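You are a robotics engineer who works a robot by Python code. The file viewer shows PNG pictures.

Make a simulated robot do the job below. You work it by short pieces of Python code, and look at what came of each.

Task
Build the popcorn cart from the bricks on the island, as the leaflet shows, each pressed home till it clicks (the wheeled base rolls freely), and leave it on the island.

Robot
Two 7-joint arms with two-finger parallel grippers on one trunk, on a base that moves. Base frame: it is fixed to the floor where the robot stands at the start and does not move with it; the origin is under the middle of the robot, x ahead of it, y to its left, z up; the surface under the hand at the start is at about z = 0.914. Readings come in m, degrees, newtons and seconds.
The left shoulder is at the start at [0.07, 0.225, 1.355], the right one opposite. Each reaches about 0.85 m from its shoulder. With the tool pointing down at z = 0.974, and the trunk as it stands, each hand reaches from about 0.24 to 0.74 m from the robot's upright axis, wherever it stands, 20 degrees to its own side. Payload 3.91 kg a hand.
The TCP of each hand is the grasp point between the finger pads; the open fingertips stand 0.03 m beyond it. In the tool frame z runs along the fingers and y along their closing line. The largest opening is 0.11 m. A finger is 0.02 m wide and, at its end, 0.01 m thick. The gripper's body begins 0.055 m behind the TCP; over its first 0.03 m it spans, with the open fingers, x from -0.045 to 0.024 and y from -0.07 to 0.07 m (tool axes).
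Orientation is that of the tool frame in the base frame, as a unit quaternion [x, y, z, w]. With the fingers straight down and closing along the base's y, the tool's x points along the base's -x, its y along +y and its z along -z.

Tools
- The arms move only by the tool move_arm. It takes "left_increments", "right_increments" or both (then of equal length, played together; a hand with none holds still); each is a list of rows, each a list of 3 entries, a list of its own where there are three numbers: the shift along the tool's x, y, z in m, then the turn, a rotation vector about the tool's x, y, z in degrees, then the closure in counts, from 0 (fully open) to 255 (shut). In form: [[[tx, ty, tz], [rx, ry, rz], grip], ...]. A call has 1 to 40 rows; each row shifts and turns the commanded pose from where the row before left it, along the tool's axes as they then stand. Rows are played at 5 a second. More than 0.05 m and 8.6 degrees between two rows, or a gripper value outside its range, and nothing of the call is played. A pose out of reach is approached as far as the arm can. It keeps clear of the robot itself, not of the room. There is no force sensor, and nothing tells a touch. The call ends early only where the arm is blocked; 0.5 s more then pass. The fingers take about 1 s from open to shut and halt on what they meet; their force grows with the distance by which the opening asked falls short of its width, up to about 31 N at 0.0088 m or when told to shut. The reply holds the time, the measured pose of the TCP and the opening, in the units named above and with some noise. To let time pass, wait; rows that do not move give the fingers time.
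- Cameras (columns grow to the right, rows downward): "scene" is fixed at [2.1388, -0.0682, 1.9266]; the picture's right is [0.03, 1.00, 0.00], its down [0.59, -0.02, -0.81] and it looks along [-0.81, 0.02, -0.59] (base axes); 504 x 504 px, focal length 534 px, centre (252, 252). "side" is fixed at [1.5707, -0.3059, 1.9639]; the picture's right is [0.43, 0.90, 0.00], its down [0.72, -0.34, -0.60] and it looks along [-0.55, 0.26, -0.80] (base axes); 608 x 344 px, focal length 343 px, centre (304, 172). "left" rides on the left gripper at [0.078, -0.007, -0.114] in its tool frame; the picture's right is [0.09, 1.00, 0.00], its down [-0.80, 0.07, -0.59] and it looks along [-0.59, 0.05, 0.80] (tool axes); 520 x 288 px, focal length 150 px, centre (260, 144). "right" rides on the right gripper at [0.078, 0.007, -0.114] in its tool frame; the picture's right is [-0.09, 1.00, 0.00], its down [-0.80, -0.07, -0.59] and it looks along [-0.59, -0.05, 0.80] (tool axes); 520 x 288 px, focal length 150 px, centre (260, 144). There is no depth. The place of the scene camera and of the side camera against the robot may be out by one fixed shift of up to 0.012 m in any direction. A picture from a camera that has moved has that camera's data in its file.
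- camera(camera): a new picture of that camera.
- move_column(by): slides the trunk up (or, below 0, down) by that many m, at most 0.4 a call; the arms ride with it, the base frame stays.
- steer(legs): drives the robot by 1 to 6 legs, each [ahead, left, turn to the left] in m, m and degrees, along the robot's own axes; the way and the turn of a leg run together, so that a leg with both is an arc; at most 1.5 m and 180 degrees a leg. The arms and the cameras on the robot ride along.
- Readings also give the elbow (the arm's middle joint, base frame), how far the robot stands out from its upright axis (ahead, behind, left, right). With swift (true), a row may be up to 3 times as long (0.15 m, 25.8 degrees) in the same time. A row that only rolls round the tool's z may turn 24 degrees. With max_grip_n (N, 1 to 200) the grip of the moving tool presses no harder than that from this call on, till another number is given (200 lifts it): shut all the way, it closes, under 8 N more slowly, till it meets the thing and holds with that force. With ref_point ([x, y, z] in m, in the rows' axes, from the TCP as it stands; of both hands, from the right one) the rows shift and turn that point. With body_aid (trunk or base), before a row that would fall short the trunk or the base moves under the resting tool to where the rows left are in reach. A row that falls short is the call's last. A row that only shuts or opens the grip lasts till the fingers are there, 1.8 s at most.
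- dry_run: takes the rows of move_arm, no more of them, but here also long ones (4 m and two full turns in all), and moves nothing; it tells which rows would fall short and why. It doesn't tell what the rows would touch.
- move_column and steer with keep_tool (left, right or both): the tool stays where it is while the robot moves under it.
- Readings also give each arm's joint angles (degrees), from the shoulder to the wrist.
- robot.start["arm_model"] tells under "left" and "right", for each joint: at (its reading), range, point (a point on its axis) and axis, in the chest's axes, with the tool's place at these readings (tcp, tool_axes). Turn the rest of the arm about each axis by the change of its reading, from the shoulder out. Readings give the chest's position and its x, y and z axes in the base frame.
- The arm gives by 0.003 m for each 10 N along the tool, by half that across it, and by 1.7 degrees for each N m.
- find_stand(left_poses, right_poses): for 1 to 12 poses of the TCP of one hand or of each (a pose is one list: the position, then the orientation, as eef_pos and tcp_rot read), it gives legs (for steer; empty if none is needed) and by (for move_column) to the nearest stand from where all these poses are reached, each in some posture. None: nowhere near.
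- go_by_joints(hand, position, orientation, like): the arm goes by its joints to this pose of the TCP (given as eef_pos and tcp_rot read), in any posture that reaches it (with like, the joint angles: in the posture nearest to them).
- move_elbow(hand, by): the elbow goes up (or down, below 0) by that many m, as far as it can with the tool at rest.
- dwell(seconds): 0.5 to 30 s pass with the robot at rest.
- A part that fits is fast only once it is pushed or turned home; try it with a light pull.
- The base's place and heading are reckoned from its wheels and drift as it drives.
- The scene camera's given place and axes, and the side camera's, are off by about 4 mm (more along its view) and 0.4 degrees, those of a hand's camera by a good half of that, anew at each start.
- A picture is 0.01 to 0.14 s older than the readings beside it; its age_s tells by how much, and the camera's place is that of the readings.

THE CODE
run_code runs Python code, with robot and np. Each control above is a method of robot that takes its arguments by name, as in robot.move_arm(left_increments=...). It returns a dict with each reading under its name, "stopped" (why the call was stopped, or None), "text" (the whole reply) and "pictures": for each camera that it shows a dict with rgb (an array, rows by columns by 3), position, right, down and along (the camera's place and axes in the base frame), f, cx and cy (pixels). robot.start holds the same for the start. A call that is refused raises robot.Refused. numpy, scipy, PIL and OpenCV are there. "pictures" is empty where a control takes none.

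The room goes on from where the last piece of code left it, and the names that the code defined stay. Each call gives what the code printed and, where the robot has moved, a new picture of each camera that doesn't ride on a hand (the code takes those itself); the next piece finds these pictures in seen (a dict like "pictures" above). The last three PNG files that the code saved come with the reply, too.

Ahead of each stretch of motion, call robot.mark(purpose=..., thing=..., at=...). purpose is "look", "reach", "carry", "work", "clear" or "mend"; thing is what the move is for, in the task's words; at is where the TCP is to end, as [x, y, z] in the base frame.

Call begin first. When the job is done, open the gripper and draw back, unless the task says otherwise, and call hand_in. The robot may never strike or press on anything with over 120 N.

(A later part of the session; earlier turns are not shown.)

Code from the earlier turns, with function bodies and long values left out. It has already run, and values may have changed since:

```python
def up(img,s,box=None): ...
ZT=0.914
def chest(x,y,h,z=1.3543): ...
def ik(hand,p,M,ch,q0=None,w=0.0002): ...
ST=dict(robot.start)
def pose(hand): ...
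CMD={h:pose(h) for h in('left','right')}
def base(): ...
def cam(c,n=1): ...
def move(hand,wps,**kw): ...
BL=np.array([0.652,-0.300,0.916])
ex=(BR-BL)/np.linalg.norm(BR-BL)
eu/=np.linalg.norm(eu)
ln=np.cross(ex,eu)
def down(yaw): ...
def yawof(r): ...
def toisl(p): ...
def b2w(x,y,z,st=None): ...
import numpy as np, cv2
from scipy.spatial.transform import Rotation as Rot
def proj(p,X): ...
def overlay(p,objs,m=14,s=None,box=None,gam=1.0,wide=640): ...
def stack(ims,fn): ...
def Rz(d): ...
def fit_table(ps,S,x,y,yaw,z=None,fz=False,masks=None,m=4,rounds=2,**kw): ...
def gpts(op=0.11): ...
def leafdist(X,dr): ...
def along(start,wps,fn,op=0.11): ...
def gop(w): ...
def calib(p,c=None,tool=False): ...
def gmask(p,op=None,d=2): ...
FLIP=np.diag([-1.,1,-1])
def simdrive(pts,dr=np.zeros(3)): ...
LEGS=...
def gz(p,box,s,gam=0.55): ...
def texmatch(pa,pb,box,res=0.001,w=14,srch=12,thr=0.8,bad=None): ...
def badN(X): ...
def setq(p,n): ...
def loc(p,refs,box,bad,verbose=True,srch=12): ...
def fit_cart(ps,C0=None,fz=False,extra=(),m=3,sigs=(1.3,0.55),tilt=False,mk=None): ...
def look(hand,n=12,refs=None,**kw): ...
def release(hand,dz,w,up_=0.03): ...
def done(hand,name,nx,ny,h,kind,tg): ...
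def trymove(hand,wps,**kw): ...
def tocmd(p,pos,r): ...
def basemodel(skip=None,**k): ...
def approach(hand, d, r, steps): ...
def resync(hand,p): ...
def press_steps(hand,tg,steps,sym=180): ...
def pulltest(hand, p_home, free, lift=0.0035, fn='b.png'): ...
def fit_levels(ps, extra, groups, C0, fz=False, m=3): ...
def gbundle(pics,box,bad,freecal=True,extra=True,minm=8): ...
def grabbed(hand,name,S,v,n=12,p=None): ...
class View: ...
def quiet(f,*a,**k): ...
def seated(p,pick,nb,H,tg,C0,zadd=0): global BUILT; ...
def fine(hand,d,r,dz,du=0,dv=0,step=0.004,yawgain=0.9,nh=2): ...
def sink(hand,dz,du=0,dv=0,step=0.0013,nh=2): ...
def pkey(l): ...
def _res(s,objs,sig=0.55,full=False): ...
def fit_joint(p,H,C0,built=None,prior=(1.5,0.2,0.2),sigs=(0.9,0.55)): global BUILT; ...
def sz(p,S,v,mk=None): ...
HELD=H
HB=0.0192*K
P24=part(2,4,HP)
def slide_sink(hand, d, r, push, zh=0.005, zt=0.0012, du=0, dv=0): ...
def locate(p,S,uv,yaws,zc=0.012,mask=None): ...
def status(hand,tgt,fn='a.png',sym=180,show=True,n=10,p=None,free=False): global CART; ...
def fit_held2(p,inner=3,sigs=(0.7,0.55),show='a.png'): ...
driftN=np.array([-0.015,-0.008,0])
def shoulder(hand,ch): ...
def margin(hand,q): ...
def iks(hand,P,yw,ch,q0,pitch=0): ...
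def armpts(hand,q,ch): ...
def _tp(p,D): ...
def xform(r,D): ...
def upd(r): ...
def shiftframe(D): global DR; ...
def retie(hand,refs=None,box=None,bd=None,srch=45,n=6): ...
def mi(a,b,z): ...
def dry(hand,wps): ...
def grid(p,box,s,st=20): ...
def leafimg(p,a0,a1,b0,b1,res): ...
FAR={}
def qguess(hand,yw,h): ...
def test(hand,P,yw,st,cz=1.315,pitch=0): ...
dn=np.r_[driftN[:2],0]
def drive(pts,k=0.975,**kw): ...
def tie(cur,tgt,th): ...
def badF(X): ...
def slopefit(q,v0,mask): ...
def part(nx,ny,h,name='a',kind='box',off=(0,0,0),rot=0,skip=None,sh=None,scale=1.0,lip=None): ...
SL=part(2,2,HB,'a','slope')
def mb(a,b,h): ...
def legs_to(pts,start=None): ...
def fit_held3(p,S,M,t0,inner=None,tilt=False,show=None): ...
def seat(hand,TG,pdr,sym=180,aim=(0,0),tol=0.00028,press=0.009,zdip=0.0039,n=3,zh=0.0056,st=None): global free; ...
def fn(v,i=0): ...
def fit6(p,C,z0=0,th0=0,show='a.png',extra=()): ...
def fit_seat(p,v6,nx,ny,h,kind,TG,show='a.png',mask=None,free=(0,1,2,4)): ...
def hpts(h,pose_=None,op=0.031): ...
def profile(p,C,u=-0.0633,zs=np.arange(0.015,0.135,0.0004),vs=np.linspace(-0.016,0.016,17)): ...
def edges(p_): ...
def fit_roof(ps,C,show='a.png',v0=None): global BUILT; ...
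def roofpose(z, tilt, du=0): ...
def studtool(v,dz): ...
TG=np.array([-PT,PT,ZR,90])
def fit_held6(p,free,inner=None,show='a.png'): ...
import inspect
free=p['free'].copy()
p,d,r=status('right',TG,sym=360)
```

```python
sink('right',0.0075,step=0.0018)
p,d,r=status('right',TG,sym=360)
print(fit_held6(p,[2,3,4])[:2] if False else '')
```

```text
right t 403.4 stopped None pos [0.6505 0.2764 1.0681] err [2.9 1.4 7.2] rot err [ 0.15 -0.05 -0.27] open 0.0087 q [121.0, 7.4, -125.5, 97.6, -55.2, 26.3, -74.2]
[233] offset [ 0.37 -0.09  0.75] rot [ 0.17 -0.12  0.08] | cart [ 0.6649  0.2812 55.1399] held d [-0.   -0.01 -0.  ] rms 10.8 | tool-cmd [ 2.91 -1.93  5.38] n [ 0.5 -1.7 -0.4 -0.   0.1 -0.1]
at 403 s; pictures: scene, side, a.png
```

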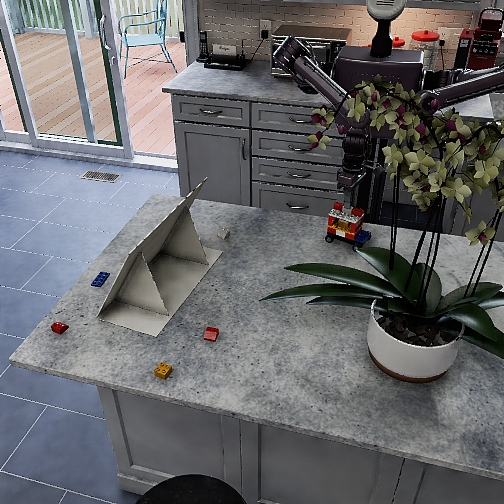

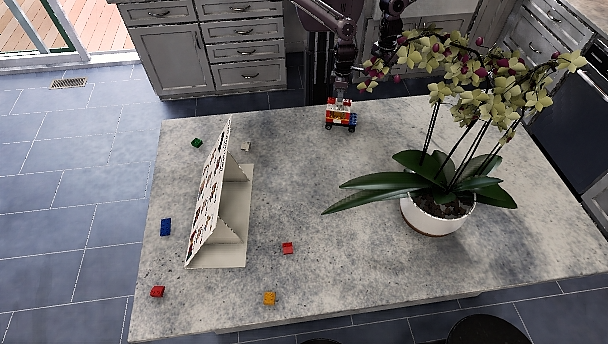

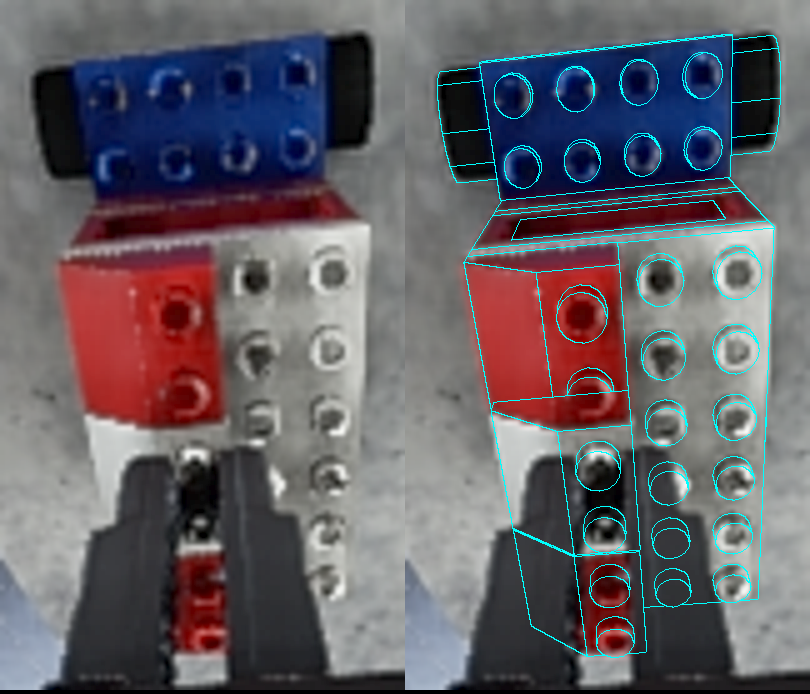

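```python
sink('right',0.004,step=0.002)
p,d,r=status('right',TG,sym=360)
```

```text
right t 404.3 stopped None pos [0.6505 0.2767 1.0681] err [ 2.9  1.6 11.2] rot err [ 0.11 -0.2  -0.27] open 0.0087 q [120.9, 7.3, -125.5, 97.5, -55.2, 26.3, -74.2]
[234] offset [ 0.37 -0.06  0.71] rot [ 0.05 -0.13  0.04] | cart [ 0.6649  0.2812 55.1613] held d [-0.   -0.01 -0.  ] rms 10.5 | tool-cmd [ 2.84 -1.95  9.36] n [ 0.3 -2.  -0.4 -0.   0.1 -0.1]
at 404 s; pictures: scene, side, a.png
```

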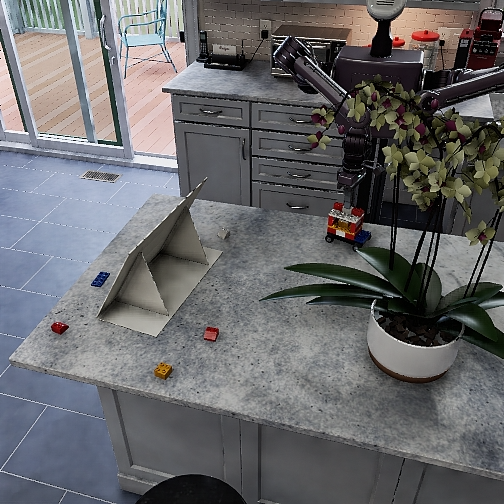

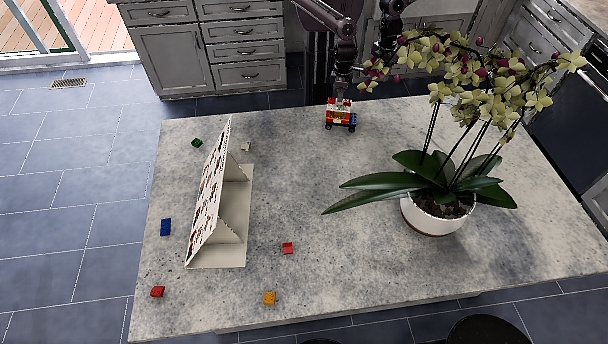

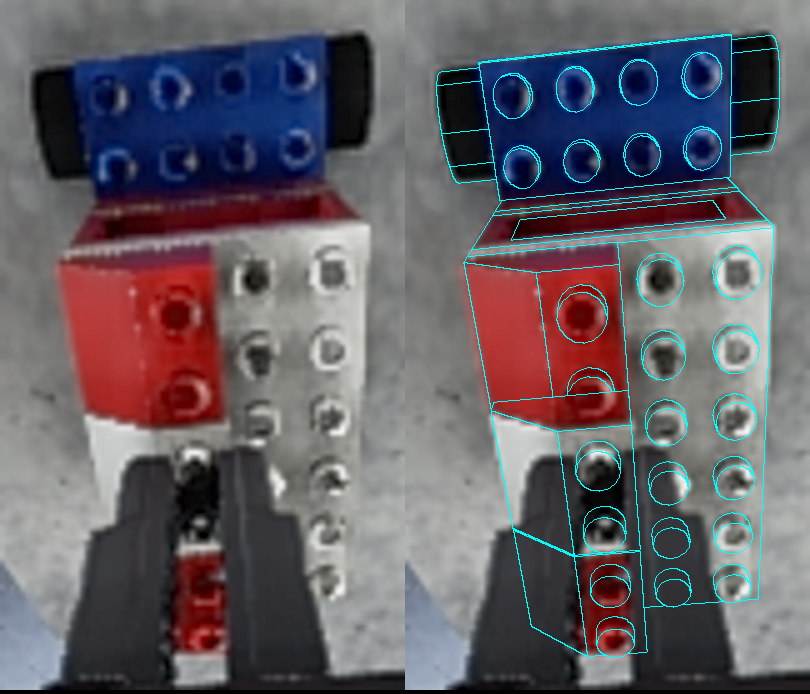

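```python
q,hr,cr=pulltest('right',p,free)
```

```text
right t 405.4 stopped None pos [0.6493 0.2754 1.0713] err [ 1.2 -0.9  0.7] rot err [-0.21  0.41 -0.27] open 0.0087 q [121.5, 7.3, -125.0, 97.8, -55.9, 27.0, -74.1]
loc 235 960 n [ 0.61 -3.01  0.32 -0.01  0.17 -0.09] res 0.06 tool [0.6502 0.2733 1.0704] -cmd [ 2.06 -3.01 -0.19] [ 0.    0.44 -0.39]
hand rose 4.2 cart rose 3.71 [ 0.6643  0.281  55.3183  0.0036]
at 405 s; pictures: scene, side, b.png
```

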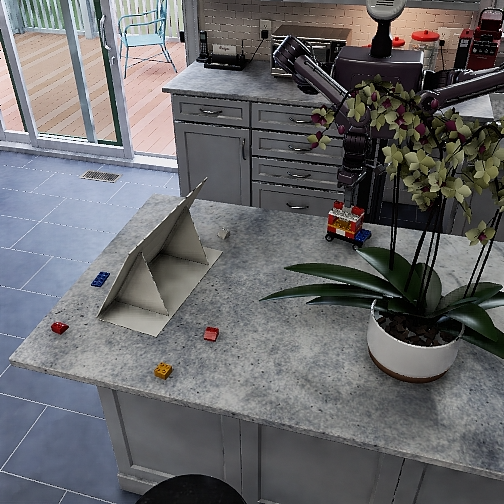

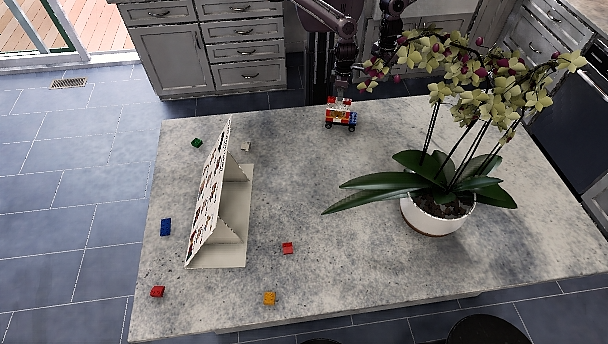

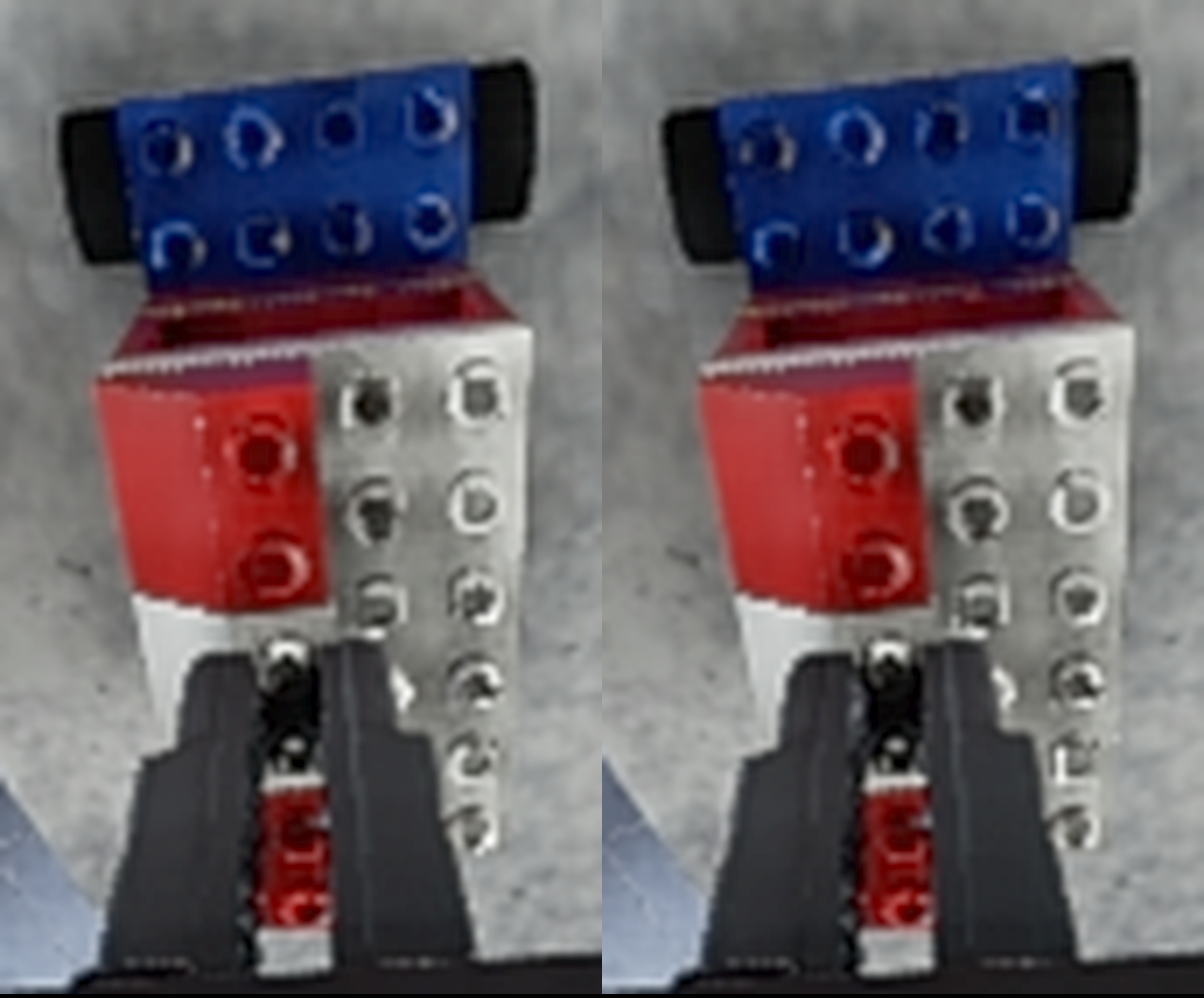

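```python
hb=base();print(hb)
Pt=b2w(0.38,-0.2,1.11);print(Pt)
robot.mark(purpose='clear',thing='white slope',at=list(map(float,Pt)))
pc,rc=CMD['right']
w=release('right',0.0038,0.016,0.022)
move('right',w)
done('right','white slope',2,2,HB,'slope',TG)
p=look('right')
v,e,o=fit_cart([p]);CART=v[:3].copy();print(v,e)
print(fit_levels([p],(),[[11],[12],[13]],CART)[:2])
stack([overlay(p['q'],o,gam=0.7,m=6,wide=760)],'a.png')
```

```text
[  0.2145   0.4299 -17.6165]
[0.5162 0.1242 1.11  ]
right t 407.2 stopped None pos [0.648  0.2763 1.0899] err [-0.1 -0.   1.1] rot err [-0.15 -0.21 -0.17] open 0.0154 q [123.6, 8.3, -123.8, 98.8, -57.1, 28.2, -74.1]
loc 236 996 n [ 0.67 -2.99 -0.31 -0.06  0.05 -0.09] res 0.06 tool [0.6487 0.2729 1.0884] -cmd [ 0.6  -3.38 -0.42] [-0.04 -0.11 -0.36]
[ 0.6643  0.2811 55.4805] 10.791867335693418
levels [ 0.6643  0.2812 55.4109] [ 0.77 -0.46  0.39] 10.8
[0.6643 0.2812]
at 407 s; pictures: scene, side, a.png
```

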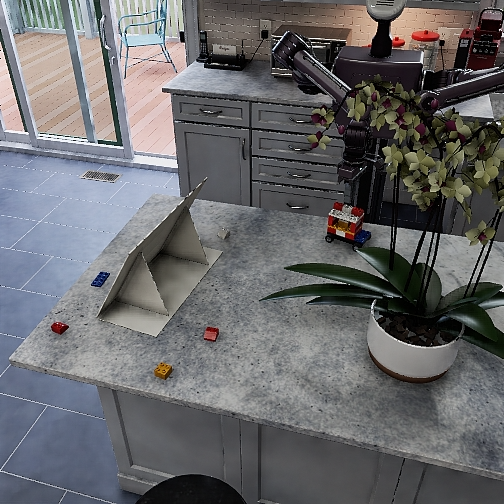

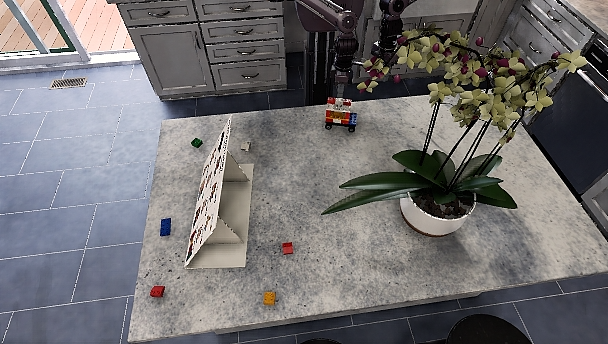

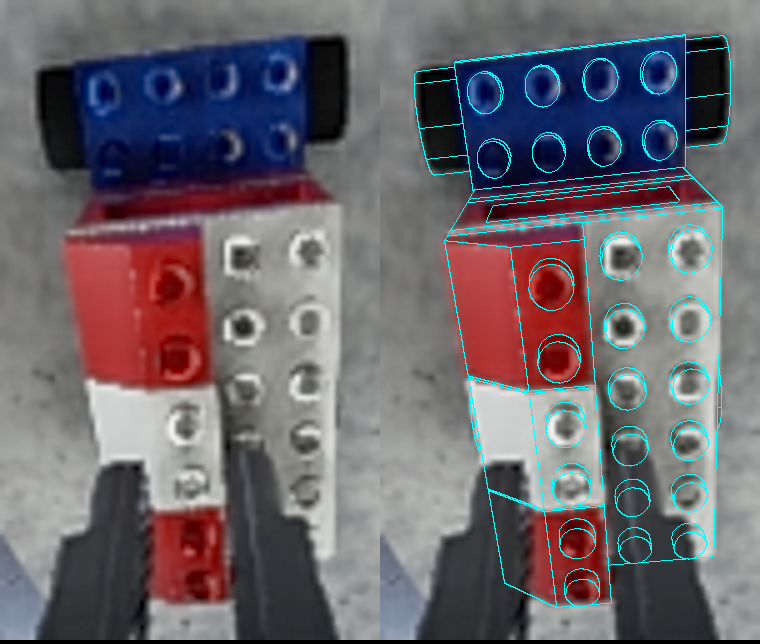

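```python
rt=lambda x,y,h:tuple(np.array([x,y,h])+dn)
route=[(-0.05,-0.45,20),(0.30,-0.89,60),rt(0.98,-1.02,85)]
print(np.round(legs_to(route),3))
for st in [(0.98,-1.02,85),(0.92,-1.0,85),(0.95,-1.0,80)]:
    print(st,toisl(np.array(st[:2])),test('right',np.r_[FAR['RSb'][:2],ZT+0.037],334,st),'|',test('right',np.r_[FAR['RSb'][:2],ZT+0.12],334,st))
for st in [(1.37,-0.78,95),(1.35,-0.81,95),(1.33,-0.82,92),(1.40,-0.78,100)]:
    print(st,toisl(np.array(st[:2])),test('left',np.r_[FAR['RSd'][:2],ZT+0.037],-17,st),'|',test('left',np.r_[FAR['RSd'][:2],ZT+0.15],-17,st))
print(BL,ex,eu,ln, BL+0.422*ex, BL+0.422*ex+0.298*eu, BL+0.298*eu)
print({k:ST[k] for k in ST if 'stand' in k or 'out' in k})
print(pose('left'),yawof(pose('left')[1]),yawof(pose('right')[1]))
```

```text
[[-0.289 -0.89  37.516]
 [-0.015 -0.574 40.   ]
 [ 0.069 -0.681 25.   ]]
(0.98, -1.02, 85) [ 0.8013 -0.398 ] [  11.   -9.  -19.   98.  -12. -112.  142.] e=0 0 m=3 | [ 112.   16. -121.   99.  -62.   17.  -78.] e=0 0 m=22
(0.92, -1.0, 85) [ 0.7381 -0.3969] [   6.   -4.  -14.  106.   -5. -113.  130.] e=0 0 m=2 | [ 116.   26. -126.  107.  -60.   15.  -81.] e=0 0 m=21
(0.95, -1.0, 80) [ 0.7667 -0.3879] [   9.  -11.  -17.   99.  -20. -112.  143.] e=0 0 m=3 | [ 111.   15. -120.  100.  -63.   16.  -81.] e=0 0 m=21
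(1.37, -0.78, 95) [ 1.1014 -0.052 ] [  91.    8. -133.   38.  -61.   33.   16.] e=0 0 m=14 | [ 102.   11. -125.   43.  -76.   32.   10.] e=0 0 m=8
(1.35, -0.81, 95) [ 1.0913 -0.0866] [  85.   -4. -145.   18.  -58.   48.   17.] e=1 1 m=2 | [  98.   -3. -145.   23.  -70.   53.   11.] e=0 0 m=2
(1.33, -0.82, 92) [ 1.0752 -0.1022] [  85.   -2. -145.   18.  -58.   48.   19.] e=1 1 m=2 | [  98.   -1. -144.   24.  -71.   52.   11.] e=0 0 m=3
(1.4, -0.78, 100) [ 1.13  -0.043] [  86.   -3. -145.   22.  -58.   47.   14.] e=0 0 m=2 | [  97.   -2. -136.   24.  -76.   45.    1.] e=0 0 m=8
[ 0.652 -0.3    0.916] [ 0.9109 -0.4127  0.    ] [0.2096 0.4627 0.8614] [-0.3555 -0.7846  0.5079] [ 1.0364 -0.4742  0.916 ] [ 1.0989 -0.3363  1.1727] [ 0.7145 -0.1621  1.1727]
{'stands out': [0.524, 0.265, 0.5, 0.316], "right joints allow a turn about the tool's z of": [250.0, -110.0], "left joints allow a turn about the tool's z of": [280.0, -70.0]}
(array([0.625 , 0.4754, 1.0995]), Rotation.from_matrix(array([[-0.1318,  0.9913,  0.0003],
                            [ 0.9913,  0.1318, -0.0056],
                            [-0.0056, -0.0004, -1.    ]]))) -82.42784611612348 -124.56584165397224
at 407 s; pictures: none, as the robot has not moved
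```

```python
for st in [(1.42,-0.76,103),(1.42,-0.75,100),(1.41,-0.75,98),(1.43,-0.73,103),(1.42,-0.74,96),(1.40,-0.77,98)]:
    ab=toisl(np.array(st[:2]));cl=np.linalg.norm(ab-np.clip(ab,[0,0],[0.885,1.56]));lg=min(np.linalg.norm(np.array(st[:2])-s) for s in LEGS)-0.285
    print(st,round(cl,3),round(lg,3),test('left',np.r_[FAR['RSd'][:2],ZT+0.037],-17,st),'|',test('left',np.r_[FAR['RSd'][:2],ZT+0.15],-17,st))
im=seen['scene']['rgb'];from PIL import Image
Image.fromarray(im[20:260,270:470]).resize((800,960),Image.LANCZOS).save('a.png')
im=seen['side']['rgb'];Image.fromarray(im[0:140,270:430]).resize((960,840),Image.LANCZOS).save('b.png')
```

```text
(1.42, -0.76, 103) 0.259 0.105 [  90.   -1. -143.   31.  -56.   43.   16.] e=0 0 m=4 | [ 100.    1. -131.   31.  -76.   40.    2.] e=0 0 m=8
(1.42, -0.75, 100) 0.255 0.097 [  93.    9. -135.   44.  -58.   33.   16.] e=0 0 m=12 | [ 104.   13. -127.   48.  -74.   32.    9.] e=0 0 m=10
(1.41, -0.75, 98) 0.246 0.102 [  93.   14. -129.   47.  -62.   27.   14.] e=0 0 m=18 | [ 105.   16. -126.   53.  -73.   30.   11.] e=0 0 m=11
(1.43, -0.73, 103) 0.259 0.075 [  97.    8. -142.   51.  -50.   36.   23.] e=0 0 m=5 | [ 105.   12. -128.   53.  -71.   33.   11.] e=0 0 m=13
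(1.42, -0.74, 96) 0.252 0.088 [  94.   21. -126.   54.  -63.   22.   14.] e=0 0 m=21 | [ 108.   23. -129.   62.  -70.   30.   15.] e=0 0 m=14
(1.4, -0.77, 98) 0.244 0.125 [  91.    6. -136.   37.  -59.   36.   15.] e=0 0 m=11 | [ 102.    9. -127.   41.  -75.   34.    7.] e=0 0 m=9
at 407 s; pictures: a.png, b.png
```

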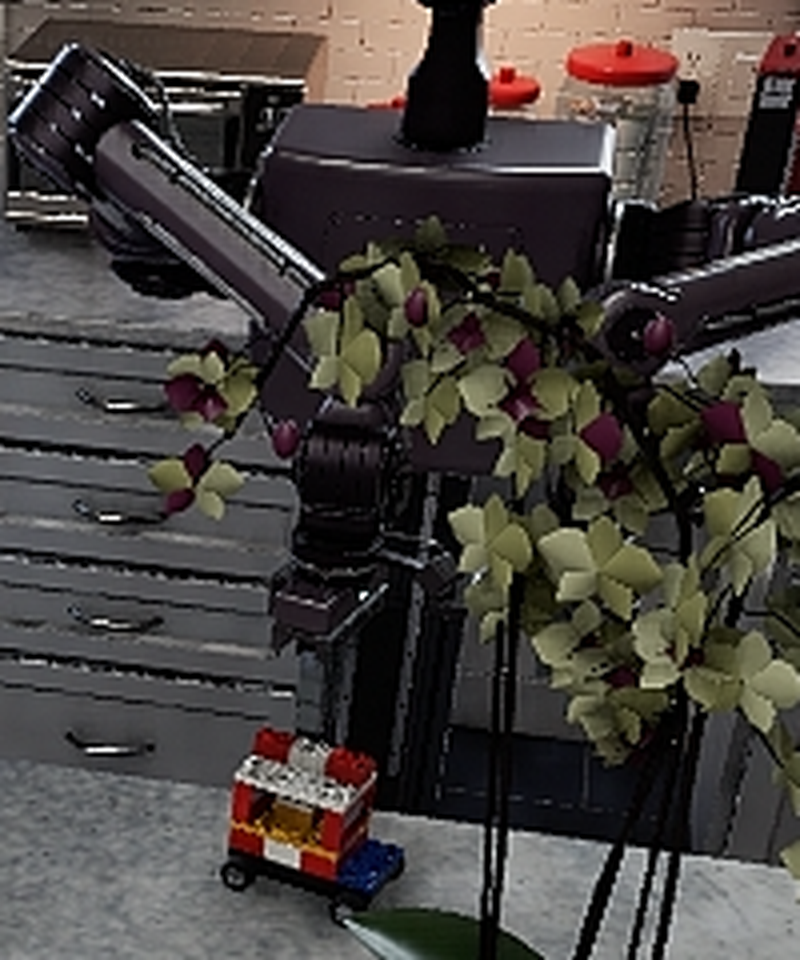

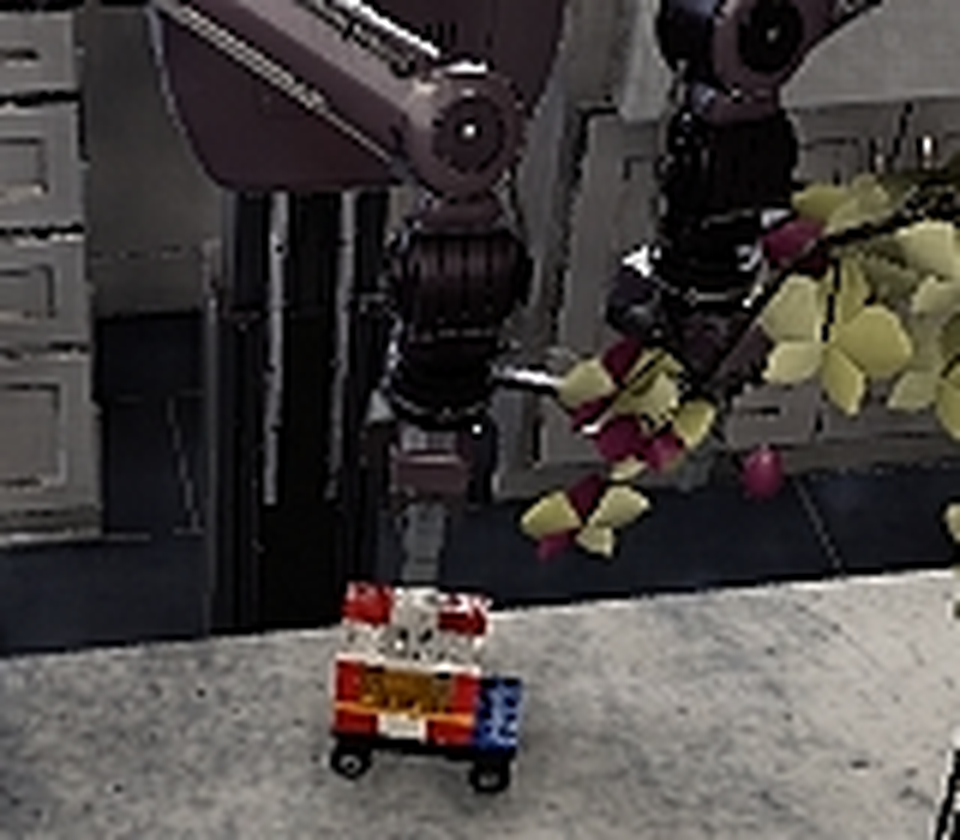

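```python
stF=(1.42,-0.755,97)
ch=chest(*stF,1.315)
for P,yw in [(b2w(0.38,0.12,1.10,stF),-17),(np.r_[1.17,-0.24,1.06],-17),(np.r_[FAR['RSd'][:2],ZT+0.12],-17),(np.r_[FAR['RSd'][:2],ZT+0.037],-17)]:
    q,e,er=ik('left',P,down(yw).as_matrix(),ch,[105,30,-120,95,-67,12,0])
    X,J=armpts('left',q,ch)
    print(P.round(3),q.round(0),round(e,4),'arm-leaflet',round(leafdist(X,np.zeros(3)),3),'hand',round(leafdist(down(yw).apply(gpts(0.052))+P,np.zeros(3)),3),'elbow',J[3].round(2),'wrist',J[5].round(2))
Pt=b2w(0.38,-0.2,1.11)
w=[(CMD['right'][0]+[-0.02,-0.02,0.02],down(234),gop(0.03)),(Pt,down(-17.6+249),gop(0.052))]
print(dry('right',w))
```

```text
[ 1.255 -0.392  1.1  ] [ 112.   39. -104.  124.  -80.   14.   60.] 0.0 arm-leaflet 0.166 hand 0.07 elbow [ 0.99 -0.5   1.4 ] wrist [ 1.25 -0.39  1.29]
[ 1.17 -0.24  1.06] [ 107.   32. -115.   86.  -75.   16.   29.] 0.0 arm-leaflet 0.12 hand 0.055 elbow [ 1.01 -0.48  1.39] wrist [ 1.17 -0.24  1.25]
[ 1.116 -0.15   1.034] [ 100.   18. -123.   50.  -73.   27.    9.] 0.0 arm-leaflet 0.157 hand 0.119 elbow [ 1.08 -0.43  1.36] wrist [ 1.12 -0.15  1.22]
[ 1.116 -0.15   0.951] [  90.   16. -122.   43.  -67.   23.    8.] 0.0 arm-leaflet 0.095 hand 0.092 elbow [ 1.09 -0.43  1.3 ] wrist [ 1.12 -0.15  1.14]
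every row is in reach
at 407 s; pictures: scene, side
```

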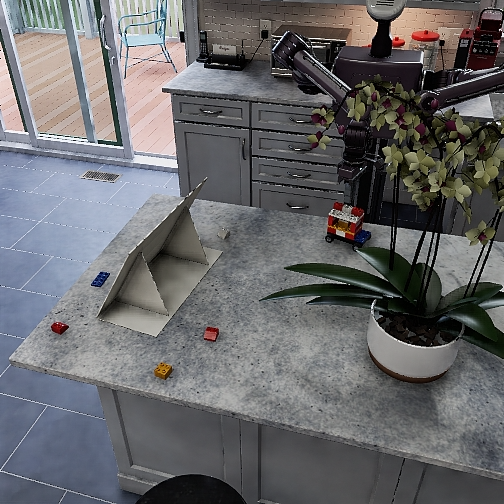

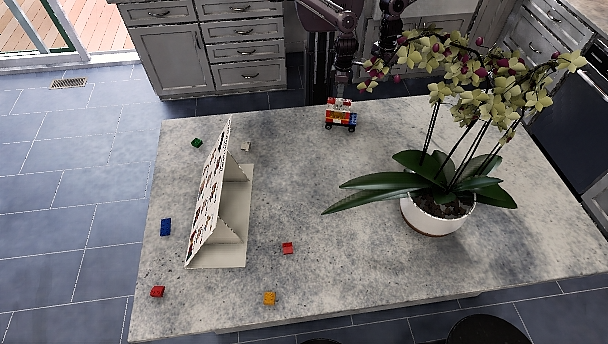

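```python
for st in [(1.42,-0.755,97),(1.43,-0.74,92),(1.44,-0.745,88),(1.45,-0.75,92),(1.45,-0.75,85),(1.43,-0.74,85),(1.43,-0.74,80)]:
  ab=toisl(np.array(st[:2]));cl=np.linalg.norm(ab-np.clip(ab,[0,0],[0.885,1.56]));lg=min(np.linalg.norm(np.array(st[:2])-s) for s in LEGS)-0.285
  for cz in (1.315,):
    ch=chest(*st,cz);out=[]
    for P,yw in [(np.r_[1.18,-0.24,1.06],-17),(np.r_[FAR['RSd'][:2],ZT+0.037],-17)]:
        q,e,er=ik('left',P,down(yw).as_matrix(),ch,[105,30,-120,95,-67,12,0])
        X,J=armpts('left',q,ch);out.append(f"{q.round(0)} m={margin('left',q).min():.0f} d={leafdist(X,np.zeros(3)):.3f} el={J[3].round(2)}")
    print(st,round(cl,3),round(lg,3),out)
print(robot.start['arm_model']['left'].keys() if hasattr(robot.start['arm_model']['left'],'keys') else '')
print(ST['left_joint angles'],[ (k,ST[k]) for k in ST if 'elbow' in k])
```

```text
(1.42, -0.755, 97) 0.257 0.101 ['[ 107.   31. -115.   86.  -75.   16.   30.] m=9 d=0.126 el=[ 1.02 -0.47  1.39]', '[  90.   16. -122.   43.  -67.   23.    8.] m=17 d=0.095 el=[ 1.09 -0.43  1.3 ]']
(1.43, -0.74, 92) 0.262 0.083 ['[ 114.   42. -122.   97.  -72.   16.   34.] m=12 d=0.126 el=[ 1.01 -0.46  1.4 ]', '[  93.   31. -122.   59.  -65.   18.   13.] m=19 d=0.104 el=[ 1.06 -0.41  1.32]']
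(1.44, -0.745, 88) 0.273 0.082 ['[ 115.   49. -124.   99.  -74.   14.   32.] m=10 d=0.126 el=[ 1.01 -0.46  1.4 ]', '[  94.   38. -123.   62.  -65.   17.   12.] m=19 d=0.106 el=[ 1.06 -0.41  1.32]']
(1.45, -0.75, 92) 0.284 0.082 ['[ 113.   42. -123.   93.  -73.   16.   29.] m=11 d=0.126 el=[ 1.03 -0.47  1.4 ]', '[  92.   30. -123.   53.  -65.   20.    9.] m=19 d=0.102 el=[ 1.08 -0.42  1.32]']
(1.45, -0.75, 85) 0.284 0.082 ['[ 117.   55. -126.  100.  -75.   13.   30.] m=9 d=0.126 el=[ 1.01 -0.47  1.39]', '[  95.   43. -123.   63.  -65.   16.   11.] m=19 d=0.106 el=[ 1.06 -0.41  1.32]']
(1.43, -0.74, 85) 0.262 0.083 ['[ 117.   54. -125.  103.  -75.   13.   34.] m=9 d=0.126 el=[ 1.   -0.45  1.39]', '[  95.   44. -122.   68.  -65.   14.   14.] m=19 d=0.107 el=[ 1.04 -0.4   1.33]']
(1.43, -0.74, 80) 0.262 0.083 ['[ 122.   62. -129.  107.  -76.   11.   34.] m=8 d=0.126 el=[ 0.99 -0.45  1.39]', '[  96.   54. -121.   74.  -66.   11.   14.] m=18 d=0.107 el=[ 1.03 -0.4   1.33]']
dict_keys(['at', 'range', 'point', 'axis', 'slides', 'tcp', 'tool_axes'])
[125.9, 44.5, -120.2, 127.7, -71.6, 17.2, 104.6] [('left_elbow', [0.58277, 0.75611, 1.4425]), ('right_elbow', [0.44701, 0.09183, 1.473])]
at 407 s; pictures: none, as the robot has not moved
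```

```python
move('right',w)
stR=(0.97,-1.03,85);stF=(1.44,-0.755,91)
route=[(-0.05,-0.45,20),(0.30,-0.89,60),rt(*stR)]
simdrive(route+[rt(1.33,-1.0,85),rt(*stF)],driftN)
```

```text
right t 409.4 stopped None pos [0.518  0.1245 1.1103] err [ 1.2 -0.4  0.3] rot err [-0.1  -0.05 -0.32] open 0.0526 q [134.9, 47.0, -128.9, 128.2, -69.3, 20.2, -84.1]
leaflet, counter-to-axis, cabinet-to-base, stool legs-to-base
[[0.228 0.361 0.096 0.945]
 [0.314 0.358 0.12  0.826]
 [0.229 0.411 0.19  0.482]
 [0.164 0.346 0.177 0.359]
 [0.101 0.276 0.168 0.091]]
at 409 s; pictures: scene, side
```

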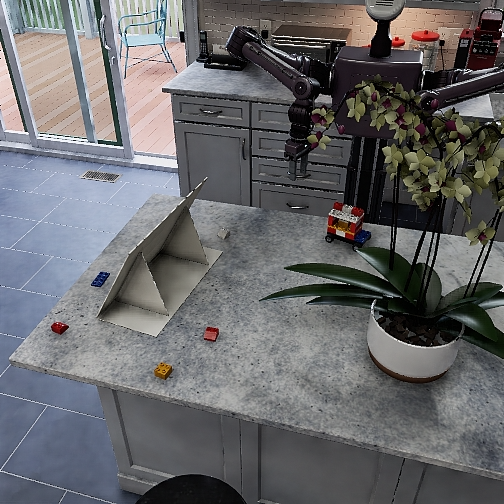

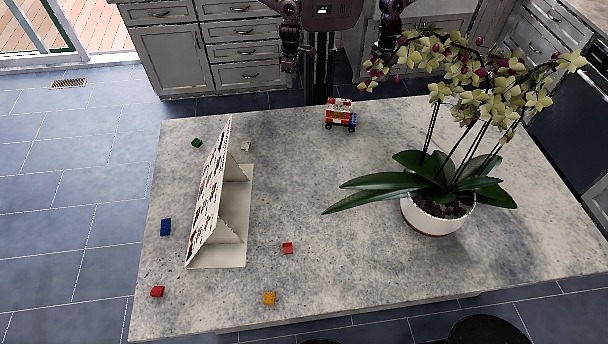

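```python
RT_r=look('right',10);RT_l=look('left',10)
robot.mark(purpose='reach',thing='red slope',at=[float(FAR['RSb'][0]),float(FAR['RSb'][1]),0.951])
drive(route,k=1)
pr=cam('right',8);pl=cam('left',8)
stack([up(pr['rgb'],2),up(pl['rgb'],2)],'a.png') if False else None
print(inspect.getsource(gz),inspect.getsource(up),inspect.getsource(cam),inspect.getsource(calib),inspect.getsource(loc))
```

```text
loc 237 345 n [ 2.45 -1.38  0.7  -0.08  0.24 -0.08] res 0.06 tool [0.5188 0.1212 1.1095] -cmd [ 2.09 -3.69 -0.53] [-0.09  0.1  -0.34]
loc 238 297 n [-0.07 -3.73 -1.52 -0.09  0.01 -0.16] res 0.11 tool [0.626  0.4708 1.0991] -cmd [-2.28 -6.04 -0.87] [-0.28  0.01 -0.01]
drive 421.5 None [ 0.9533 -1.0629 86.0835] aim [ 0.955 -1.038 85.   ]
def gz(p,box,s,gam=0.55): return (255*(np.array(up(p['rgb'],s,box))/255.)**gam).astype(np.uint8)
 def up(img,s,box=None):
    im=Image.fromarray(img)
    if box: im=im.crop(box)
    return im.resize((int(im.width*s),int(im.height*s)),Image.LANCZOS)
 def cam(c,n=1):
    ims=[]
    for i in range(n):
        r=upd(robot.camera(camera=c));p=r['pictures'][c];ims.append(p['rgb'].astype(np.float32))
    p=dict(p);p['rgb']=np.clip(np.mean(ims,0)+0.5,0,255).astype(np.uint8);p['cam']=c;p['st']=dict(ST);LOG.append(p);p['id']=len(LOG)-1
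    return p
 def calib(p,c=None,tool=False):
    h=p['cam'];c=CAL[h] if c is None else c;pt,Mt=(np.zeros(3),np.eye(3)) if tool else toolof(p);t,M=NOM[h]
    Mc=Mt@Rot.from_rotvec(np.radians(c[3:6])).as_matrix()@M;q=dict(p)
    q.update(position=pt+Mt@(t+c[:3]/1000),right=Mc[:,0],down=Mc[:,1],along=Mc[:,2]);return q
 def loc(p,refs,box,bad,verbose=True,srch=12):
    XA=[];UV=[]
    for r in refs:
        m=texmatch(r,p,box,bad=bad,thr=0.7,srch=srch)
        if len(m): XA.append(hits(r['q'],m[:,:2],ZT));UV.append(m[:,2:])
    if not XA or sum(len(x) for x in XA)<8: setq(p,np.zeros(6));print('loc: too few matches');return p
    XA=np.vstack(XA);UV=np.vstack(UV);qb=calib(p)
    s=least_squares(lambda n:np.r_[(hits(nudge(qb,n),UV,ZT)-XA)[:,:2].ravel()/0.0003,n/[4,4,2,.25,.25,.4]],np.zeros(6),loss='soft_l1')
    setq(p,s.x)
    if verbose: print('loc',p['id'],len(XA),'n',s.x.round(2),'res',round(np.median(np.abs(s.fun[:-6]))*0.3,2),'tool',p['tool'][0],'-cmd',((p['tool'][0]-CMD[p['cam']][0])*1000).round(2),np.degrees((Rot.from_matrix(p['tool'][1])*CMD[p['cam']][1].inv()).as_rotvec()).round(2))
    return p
at 422 s; pictures: scene, side
```

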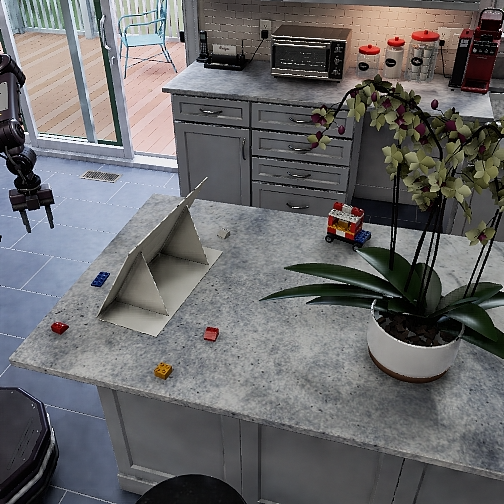

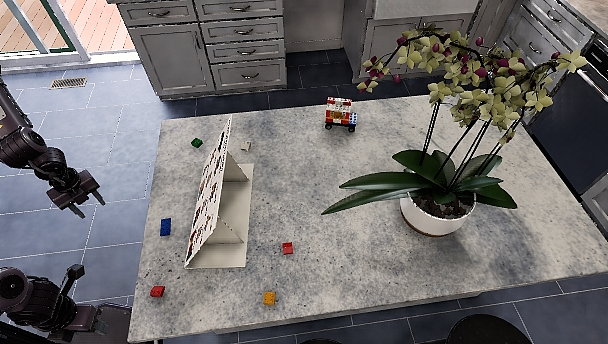

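```python
for p_ in (pr,pl):
    setq(p_,np.zeros(6))
    for k in ('RSb','B24b','Y22b','RSd'): print(p_['cam'],k,np.round(proj(p_['q'],np.r_[FAR[k][:2],ZT+0.01]+dn),1))
stack([gz(pr,None,2,0.8),gz(pl,None,2,0.8)],'a.png')
```

```text
right RSb [298.6 -46.4]
right B24b [ 260.5 -800.3]
right Y22b [564.9 -53.5]
right RSd [ 938.1 -469.2]
left RSb [254.4 181.3]
left B24b [319.5 135.7]
left Y22b [303.5 227.2]
left RSd [347.7 219.8]
at 422 s; pictures: a.png
```

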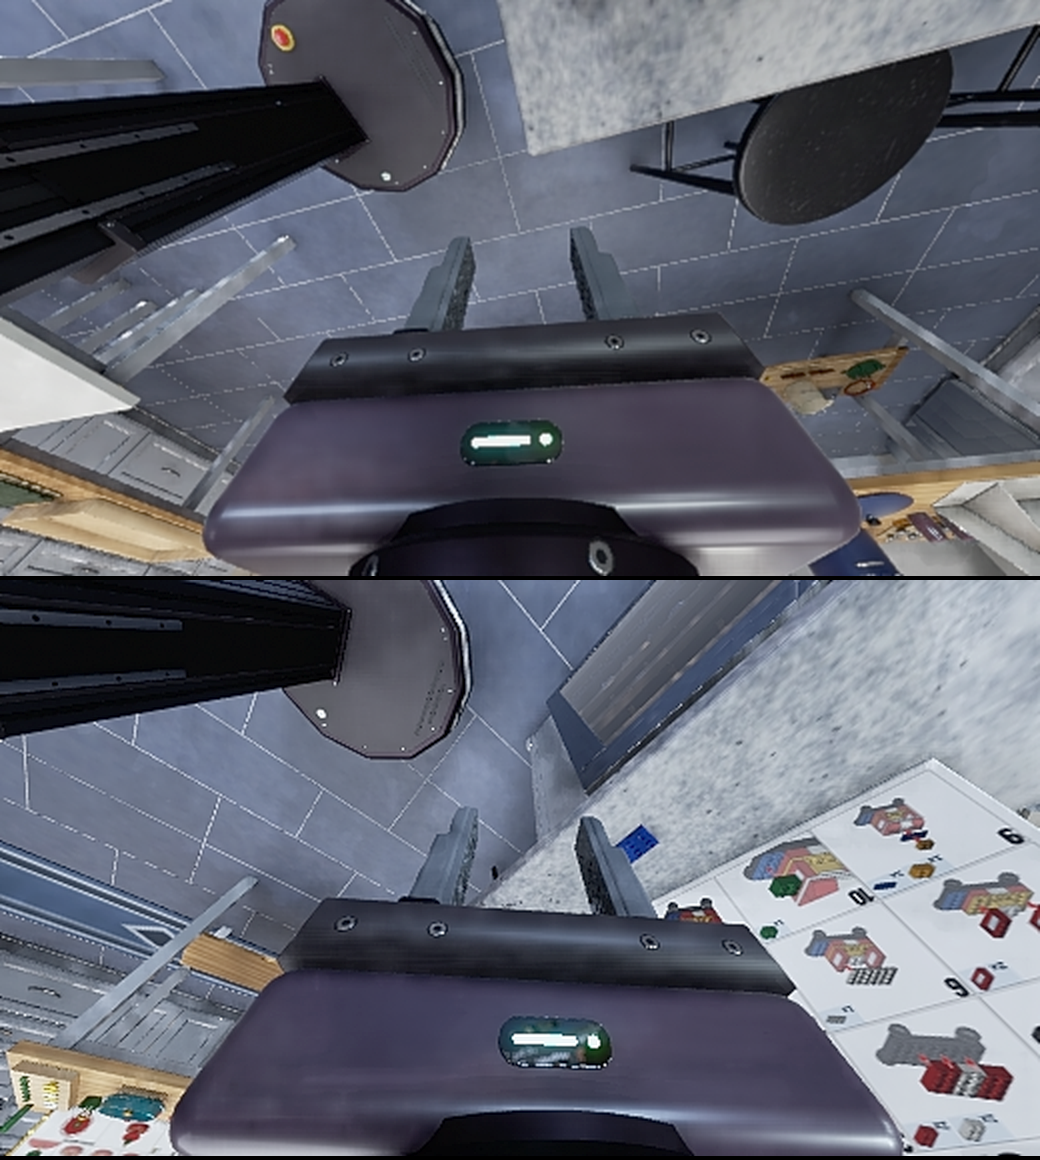

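```python
v,im=locate(pl,P24,(318,131),[75,60,90],zc=0.005)
print(v, FAR['B24b']+dn, (v-(FAR['B24b']+dn)))
stack([im],'a.png')
print(test('right',np.r_[FAR['RSb'][:2],ZT+0.037]+dn,334,tuple(base())))
```

```text
[(np.float64(10.3), [0.8575, -0.5095, 75.9531]), (np.float64(10.3), [0.8575, -0.5094, 76.1296]), (np.float64(10.4), [0.8574, -0.5095, 75.894])]
[ 0.8575 -0.5095 75.9531] [ 0.8491 -0.5025 75.5987] [ 0.0084 -0.0071  0.3544]
[  16.  -11.  -11.   91.  -22. -111.  146.] e=0 0 m=4
at 422 s; pictures: a.png
```

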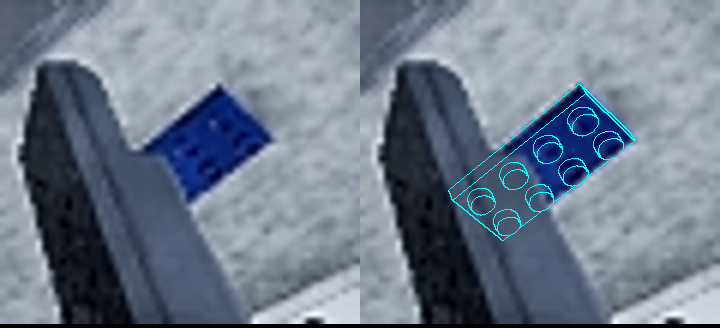

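```python
tie(v,FAR['B24b']+dn,0)
vR=FAR['RSb']+dn
Pg=np.r_[vR[:2],ZT+0.037]
w=[(Pg+[0.01,-0.01,0.10],down(333),gop(0.052)),(Pg+[0,0,0.05],down(333),gop(0.052))]
print(along(CMD['right'],w,lambda X:leafdist(X,driftN),0.052))
robot.mark(purpose='reach',thing='red slope',at=list(map(float,Pg)))
if trymove('right',w):
    p=cam('right',10);setq(p,np.zeros(6));uv=proj(p['q'],np.r_[vR[:2],ZT+0.012]);print(uv)
    stack([gz(p,None,2,0.8)],'a.png')
```

```text
[np.float64(0.105), np.float64(0.076)]
right t 423.7 stopped None pos [ 1.06   -0.5689  1.0006] err [ 1.  -1.5 -0.4] rot err [ 0.2  -0.17  0.26] open 0.0526 q [110.7, 16.5, -127.7, 94.8, -57.1, 16.8, -80.4]
[260.2183 106.7039]
at 424 s; pictures: scene, side, a.png
```

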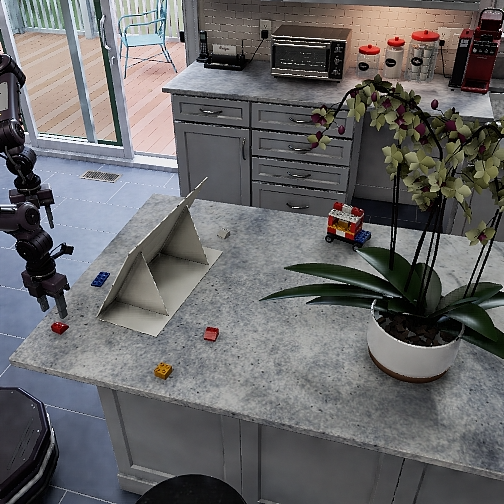

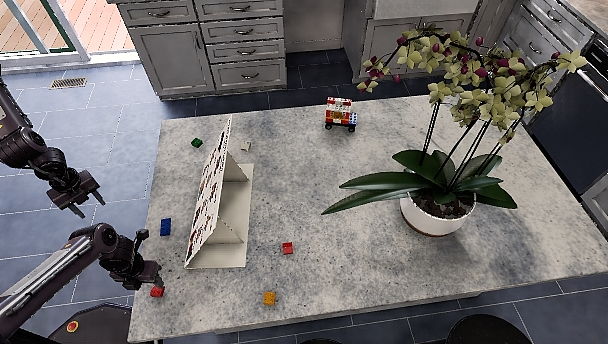

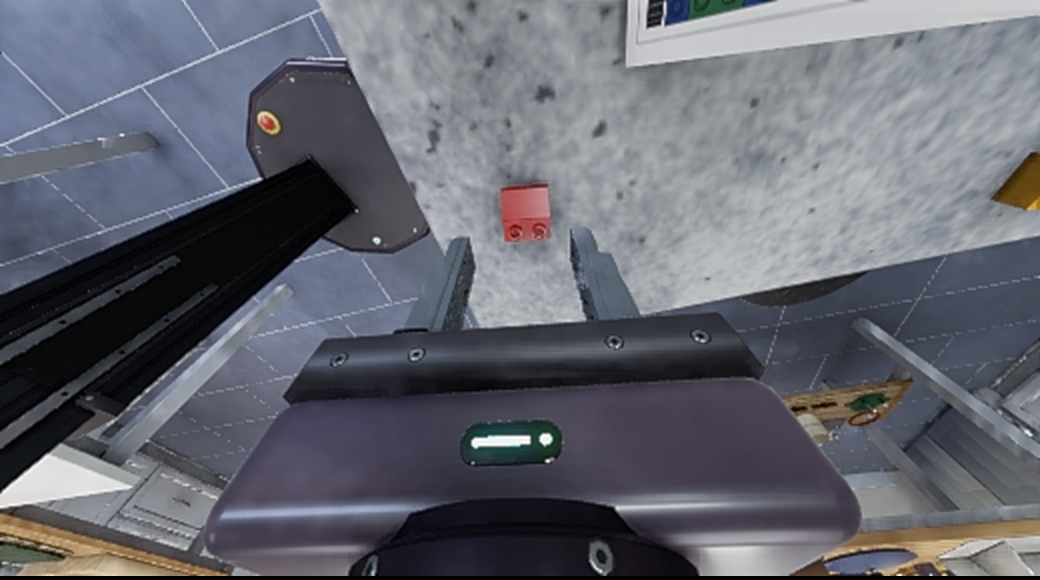

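```python
v,im=locate(p,SL,(263,106),[154,148,160]);stack([im],'a.png');print(v,vR)
pt,Mt=p['tool'];print(pt,pt-CMD['right'][0],np.degrees((Rot.from_matrix(Mt)*CMD['right'][1].inv()).as_rotvec()))
hov=p;vRSb=v.copy()
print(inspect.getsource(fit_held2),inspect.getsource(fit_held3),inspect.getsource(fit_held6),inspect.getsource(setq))
```

```text
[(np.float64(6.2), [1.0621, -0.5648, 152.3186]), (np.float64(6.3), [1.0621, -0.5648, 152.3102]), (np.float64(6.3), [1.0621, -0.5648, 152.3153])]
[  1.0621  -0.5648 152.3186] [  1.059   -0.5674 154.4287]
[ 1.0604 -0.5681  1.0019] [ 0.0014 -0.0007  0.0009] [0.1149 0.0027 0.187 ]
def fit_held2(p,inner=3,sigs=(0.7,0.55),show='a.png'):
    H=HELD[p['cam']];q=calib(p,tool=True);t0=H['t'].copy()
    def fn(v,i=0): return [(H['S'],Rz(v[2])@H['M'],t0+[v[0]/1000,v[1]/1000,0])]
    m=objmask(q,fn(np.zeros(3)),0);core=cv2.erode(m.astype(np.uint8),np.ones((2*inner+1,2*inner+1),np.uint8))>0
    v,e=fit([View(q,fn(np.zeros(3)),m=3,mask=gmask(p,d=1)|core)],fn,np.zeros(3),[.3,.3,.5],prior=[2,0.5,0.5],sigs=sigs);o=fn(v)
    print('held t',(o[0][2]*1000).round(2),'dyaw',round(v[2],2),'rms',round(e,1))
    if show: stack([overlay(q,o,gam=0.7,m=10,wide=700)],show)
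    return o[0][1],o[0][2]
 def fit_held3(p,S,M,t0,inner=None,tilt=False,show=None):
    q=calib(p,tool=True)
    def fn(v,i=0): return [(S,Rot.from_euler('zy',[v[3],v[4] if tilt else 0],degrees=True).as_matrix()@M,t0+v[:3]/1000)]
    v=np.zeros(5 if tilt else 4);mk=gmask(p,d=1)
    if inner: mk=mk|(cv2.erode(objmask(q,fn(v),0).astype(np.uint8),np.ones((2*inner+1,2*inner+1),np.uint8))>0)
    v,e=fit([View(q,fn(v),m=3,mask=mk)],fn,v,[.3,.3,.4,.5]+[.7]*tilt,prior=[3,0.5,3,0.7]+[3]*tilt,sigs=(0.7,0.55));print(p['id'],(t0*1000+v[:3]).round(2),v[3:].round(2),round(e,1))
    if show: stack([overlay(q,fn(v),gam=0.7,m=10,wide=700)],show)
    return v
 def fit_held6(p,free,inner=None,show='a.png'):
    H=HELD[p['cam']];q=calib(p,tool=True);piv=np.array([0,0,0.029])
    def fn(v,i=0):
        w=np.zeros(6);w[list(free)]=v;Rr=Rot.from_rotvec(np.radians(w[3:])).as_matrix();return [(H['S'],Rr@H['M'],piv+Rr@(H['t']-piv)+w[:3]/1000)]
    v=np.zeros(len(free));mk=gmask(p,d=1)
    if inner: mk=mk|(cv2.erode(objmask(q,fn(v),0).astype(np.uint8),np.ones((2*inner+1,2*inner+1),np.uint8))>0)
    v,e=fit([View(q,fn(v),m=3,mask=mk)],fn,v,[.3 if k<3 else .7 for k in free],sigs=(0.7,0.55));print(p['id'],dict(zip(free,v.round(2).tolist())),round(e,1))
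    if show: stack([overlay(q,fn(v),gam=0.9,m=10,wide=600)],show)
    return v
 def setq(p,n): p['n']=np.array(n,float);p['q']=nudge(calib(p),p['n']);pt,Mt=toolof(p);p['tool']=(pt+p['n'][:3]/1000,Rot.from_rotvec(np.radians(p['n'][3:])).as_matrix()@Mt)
at 424 s; pictures: a.png
```

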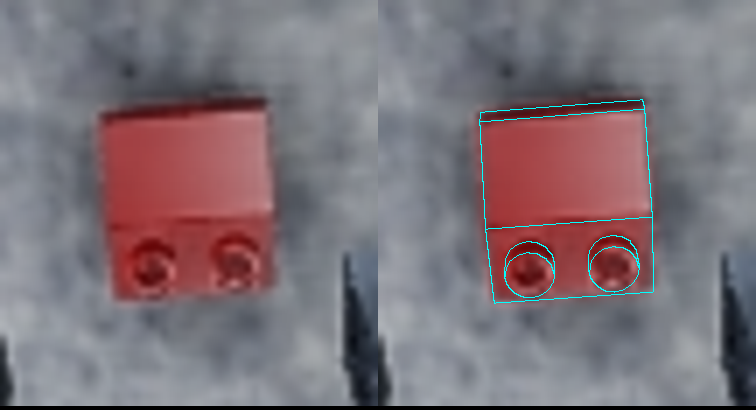

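```python
pc,rc=tocmd(hov,np.r_[vRSb[:2],ZT+0.037],down(vRSb[2]+180))
move('right',[(pc+[0,0,0.015],rc,gop(0.046)),(pc,rc,gop(0.046),0.01),(pc,rc,gop(0.046)),(pc,rc,255)])
p=cam('right',10);setq(p,np.zeros(6))
RBX=(1.0,1.2,-0.62,-0.49)
badR=lambda X:np.zeros(len(np.atleast_2d(X)),bool)
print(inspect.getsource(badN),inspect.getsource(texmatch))
v2,e,o=fit_table([p['q']],SL,*vRSb,masks=[gmask(p)]);print(v2,e)
pt,Mt=p['tool'];t=Mt.T@(np.r_[v2[:2],ZT]-pt);print(t*1000,yawof(Rot.from_matrix(Mt)))
stack([overlay(p['q'],o,gam=0.7,m=10,wide=700)],'a.png')
```

```text
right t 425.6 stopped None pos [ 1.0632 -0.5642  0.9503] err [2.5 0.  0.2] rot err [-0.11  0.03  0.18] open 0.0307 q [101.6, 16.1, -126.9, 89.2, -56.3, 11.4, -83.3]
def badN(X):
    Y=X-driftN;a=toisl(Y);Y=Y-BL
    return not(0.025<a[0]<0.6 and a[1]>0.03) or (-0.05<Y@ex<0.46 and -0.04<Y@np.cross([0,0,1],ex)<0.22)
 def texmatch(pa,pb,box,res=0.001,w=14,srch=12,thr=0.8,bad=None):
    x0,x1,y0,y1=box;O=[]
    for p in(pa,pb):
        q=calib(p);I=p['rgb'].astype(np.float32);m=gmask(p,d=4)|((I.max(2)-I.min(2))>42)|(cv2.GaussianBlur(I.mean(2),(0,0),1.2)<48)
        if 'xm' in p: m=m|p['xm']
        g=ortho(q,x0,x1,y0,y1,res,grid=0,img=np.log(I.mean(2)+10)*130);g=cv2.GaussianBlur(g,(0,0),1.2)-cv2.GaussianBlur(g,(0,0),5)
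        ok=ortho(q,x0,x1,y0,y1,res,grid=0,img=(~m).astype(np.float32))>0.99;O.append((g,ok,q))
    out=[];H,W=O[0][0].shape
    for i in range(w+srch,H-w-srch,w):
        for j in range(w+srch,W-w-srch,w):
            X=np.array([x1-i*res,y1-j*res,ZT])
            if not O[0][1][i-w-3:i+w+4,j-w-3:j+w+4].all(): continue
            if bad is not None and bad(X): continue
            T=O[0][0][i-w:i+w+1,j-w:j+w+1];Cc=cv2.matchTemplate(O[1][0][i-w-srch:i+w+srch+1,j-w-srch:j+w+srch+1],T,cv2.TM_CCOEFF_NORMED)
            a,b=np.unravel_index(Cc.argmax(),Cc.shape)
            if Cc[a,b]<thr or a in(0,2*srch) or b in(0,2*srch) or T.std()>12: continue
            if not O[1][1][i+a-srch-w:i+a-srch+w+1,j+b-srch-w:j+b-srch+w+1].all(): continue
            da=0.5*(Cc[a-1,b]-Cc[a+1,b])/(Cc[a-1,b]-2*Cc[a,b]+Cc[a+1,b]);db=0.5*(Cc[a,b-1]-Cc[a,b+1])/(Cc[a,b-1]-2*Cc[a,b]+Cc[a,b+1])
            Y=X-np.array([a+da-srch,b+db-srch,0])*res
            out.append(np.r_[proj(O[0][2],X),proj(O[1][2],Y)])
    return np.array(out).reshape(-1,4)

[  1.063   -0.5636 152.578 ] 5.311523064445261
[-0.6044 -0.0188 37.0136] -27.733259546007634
at 426 s; pictures: scene, side, a.png
```

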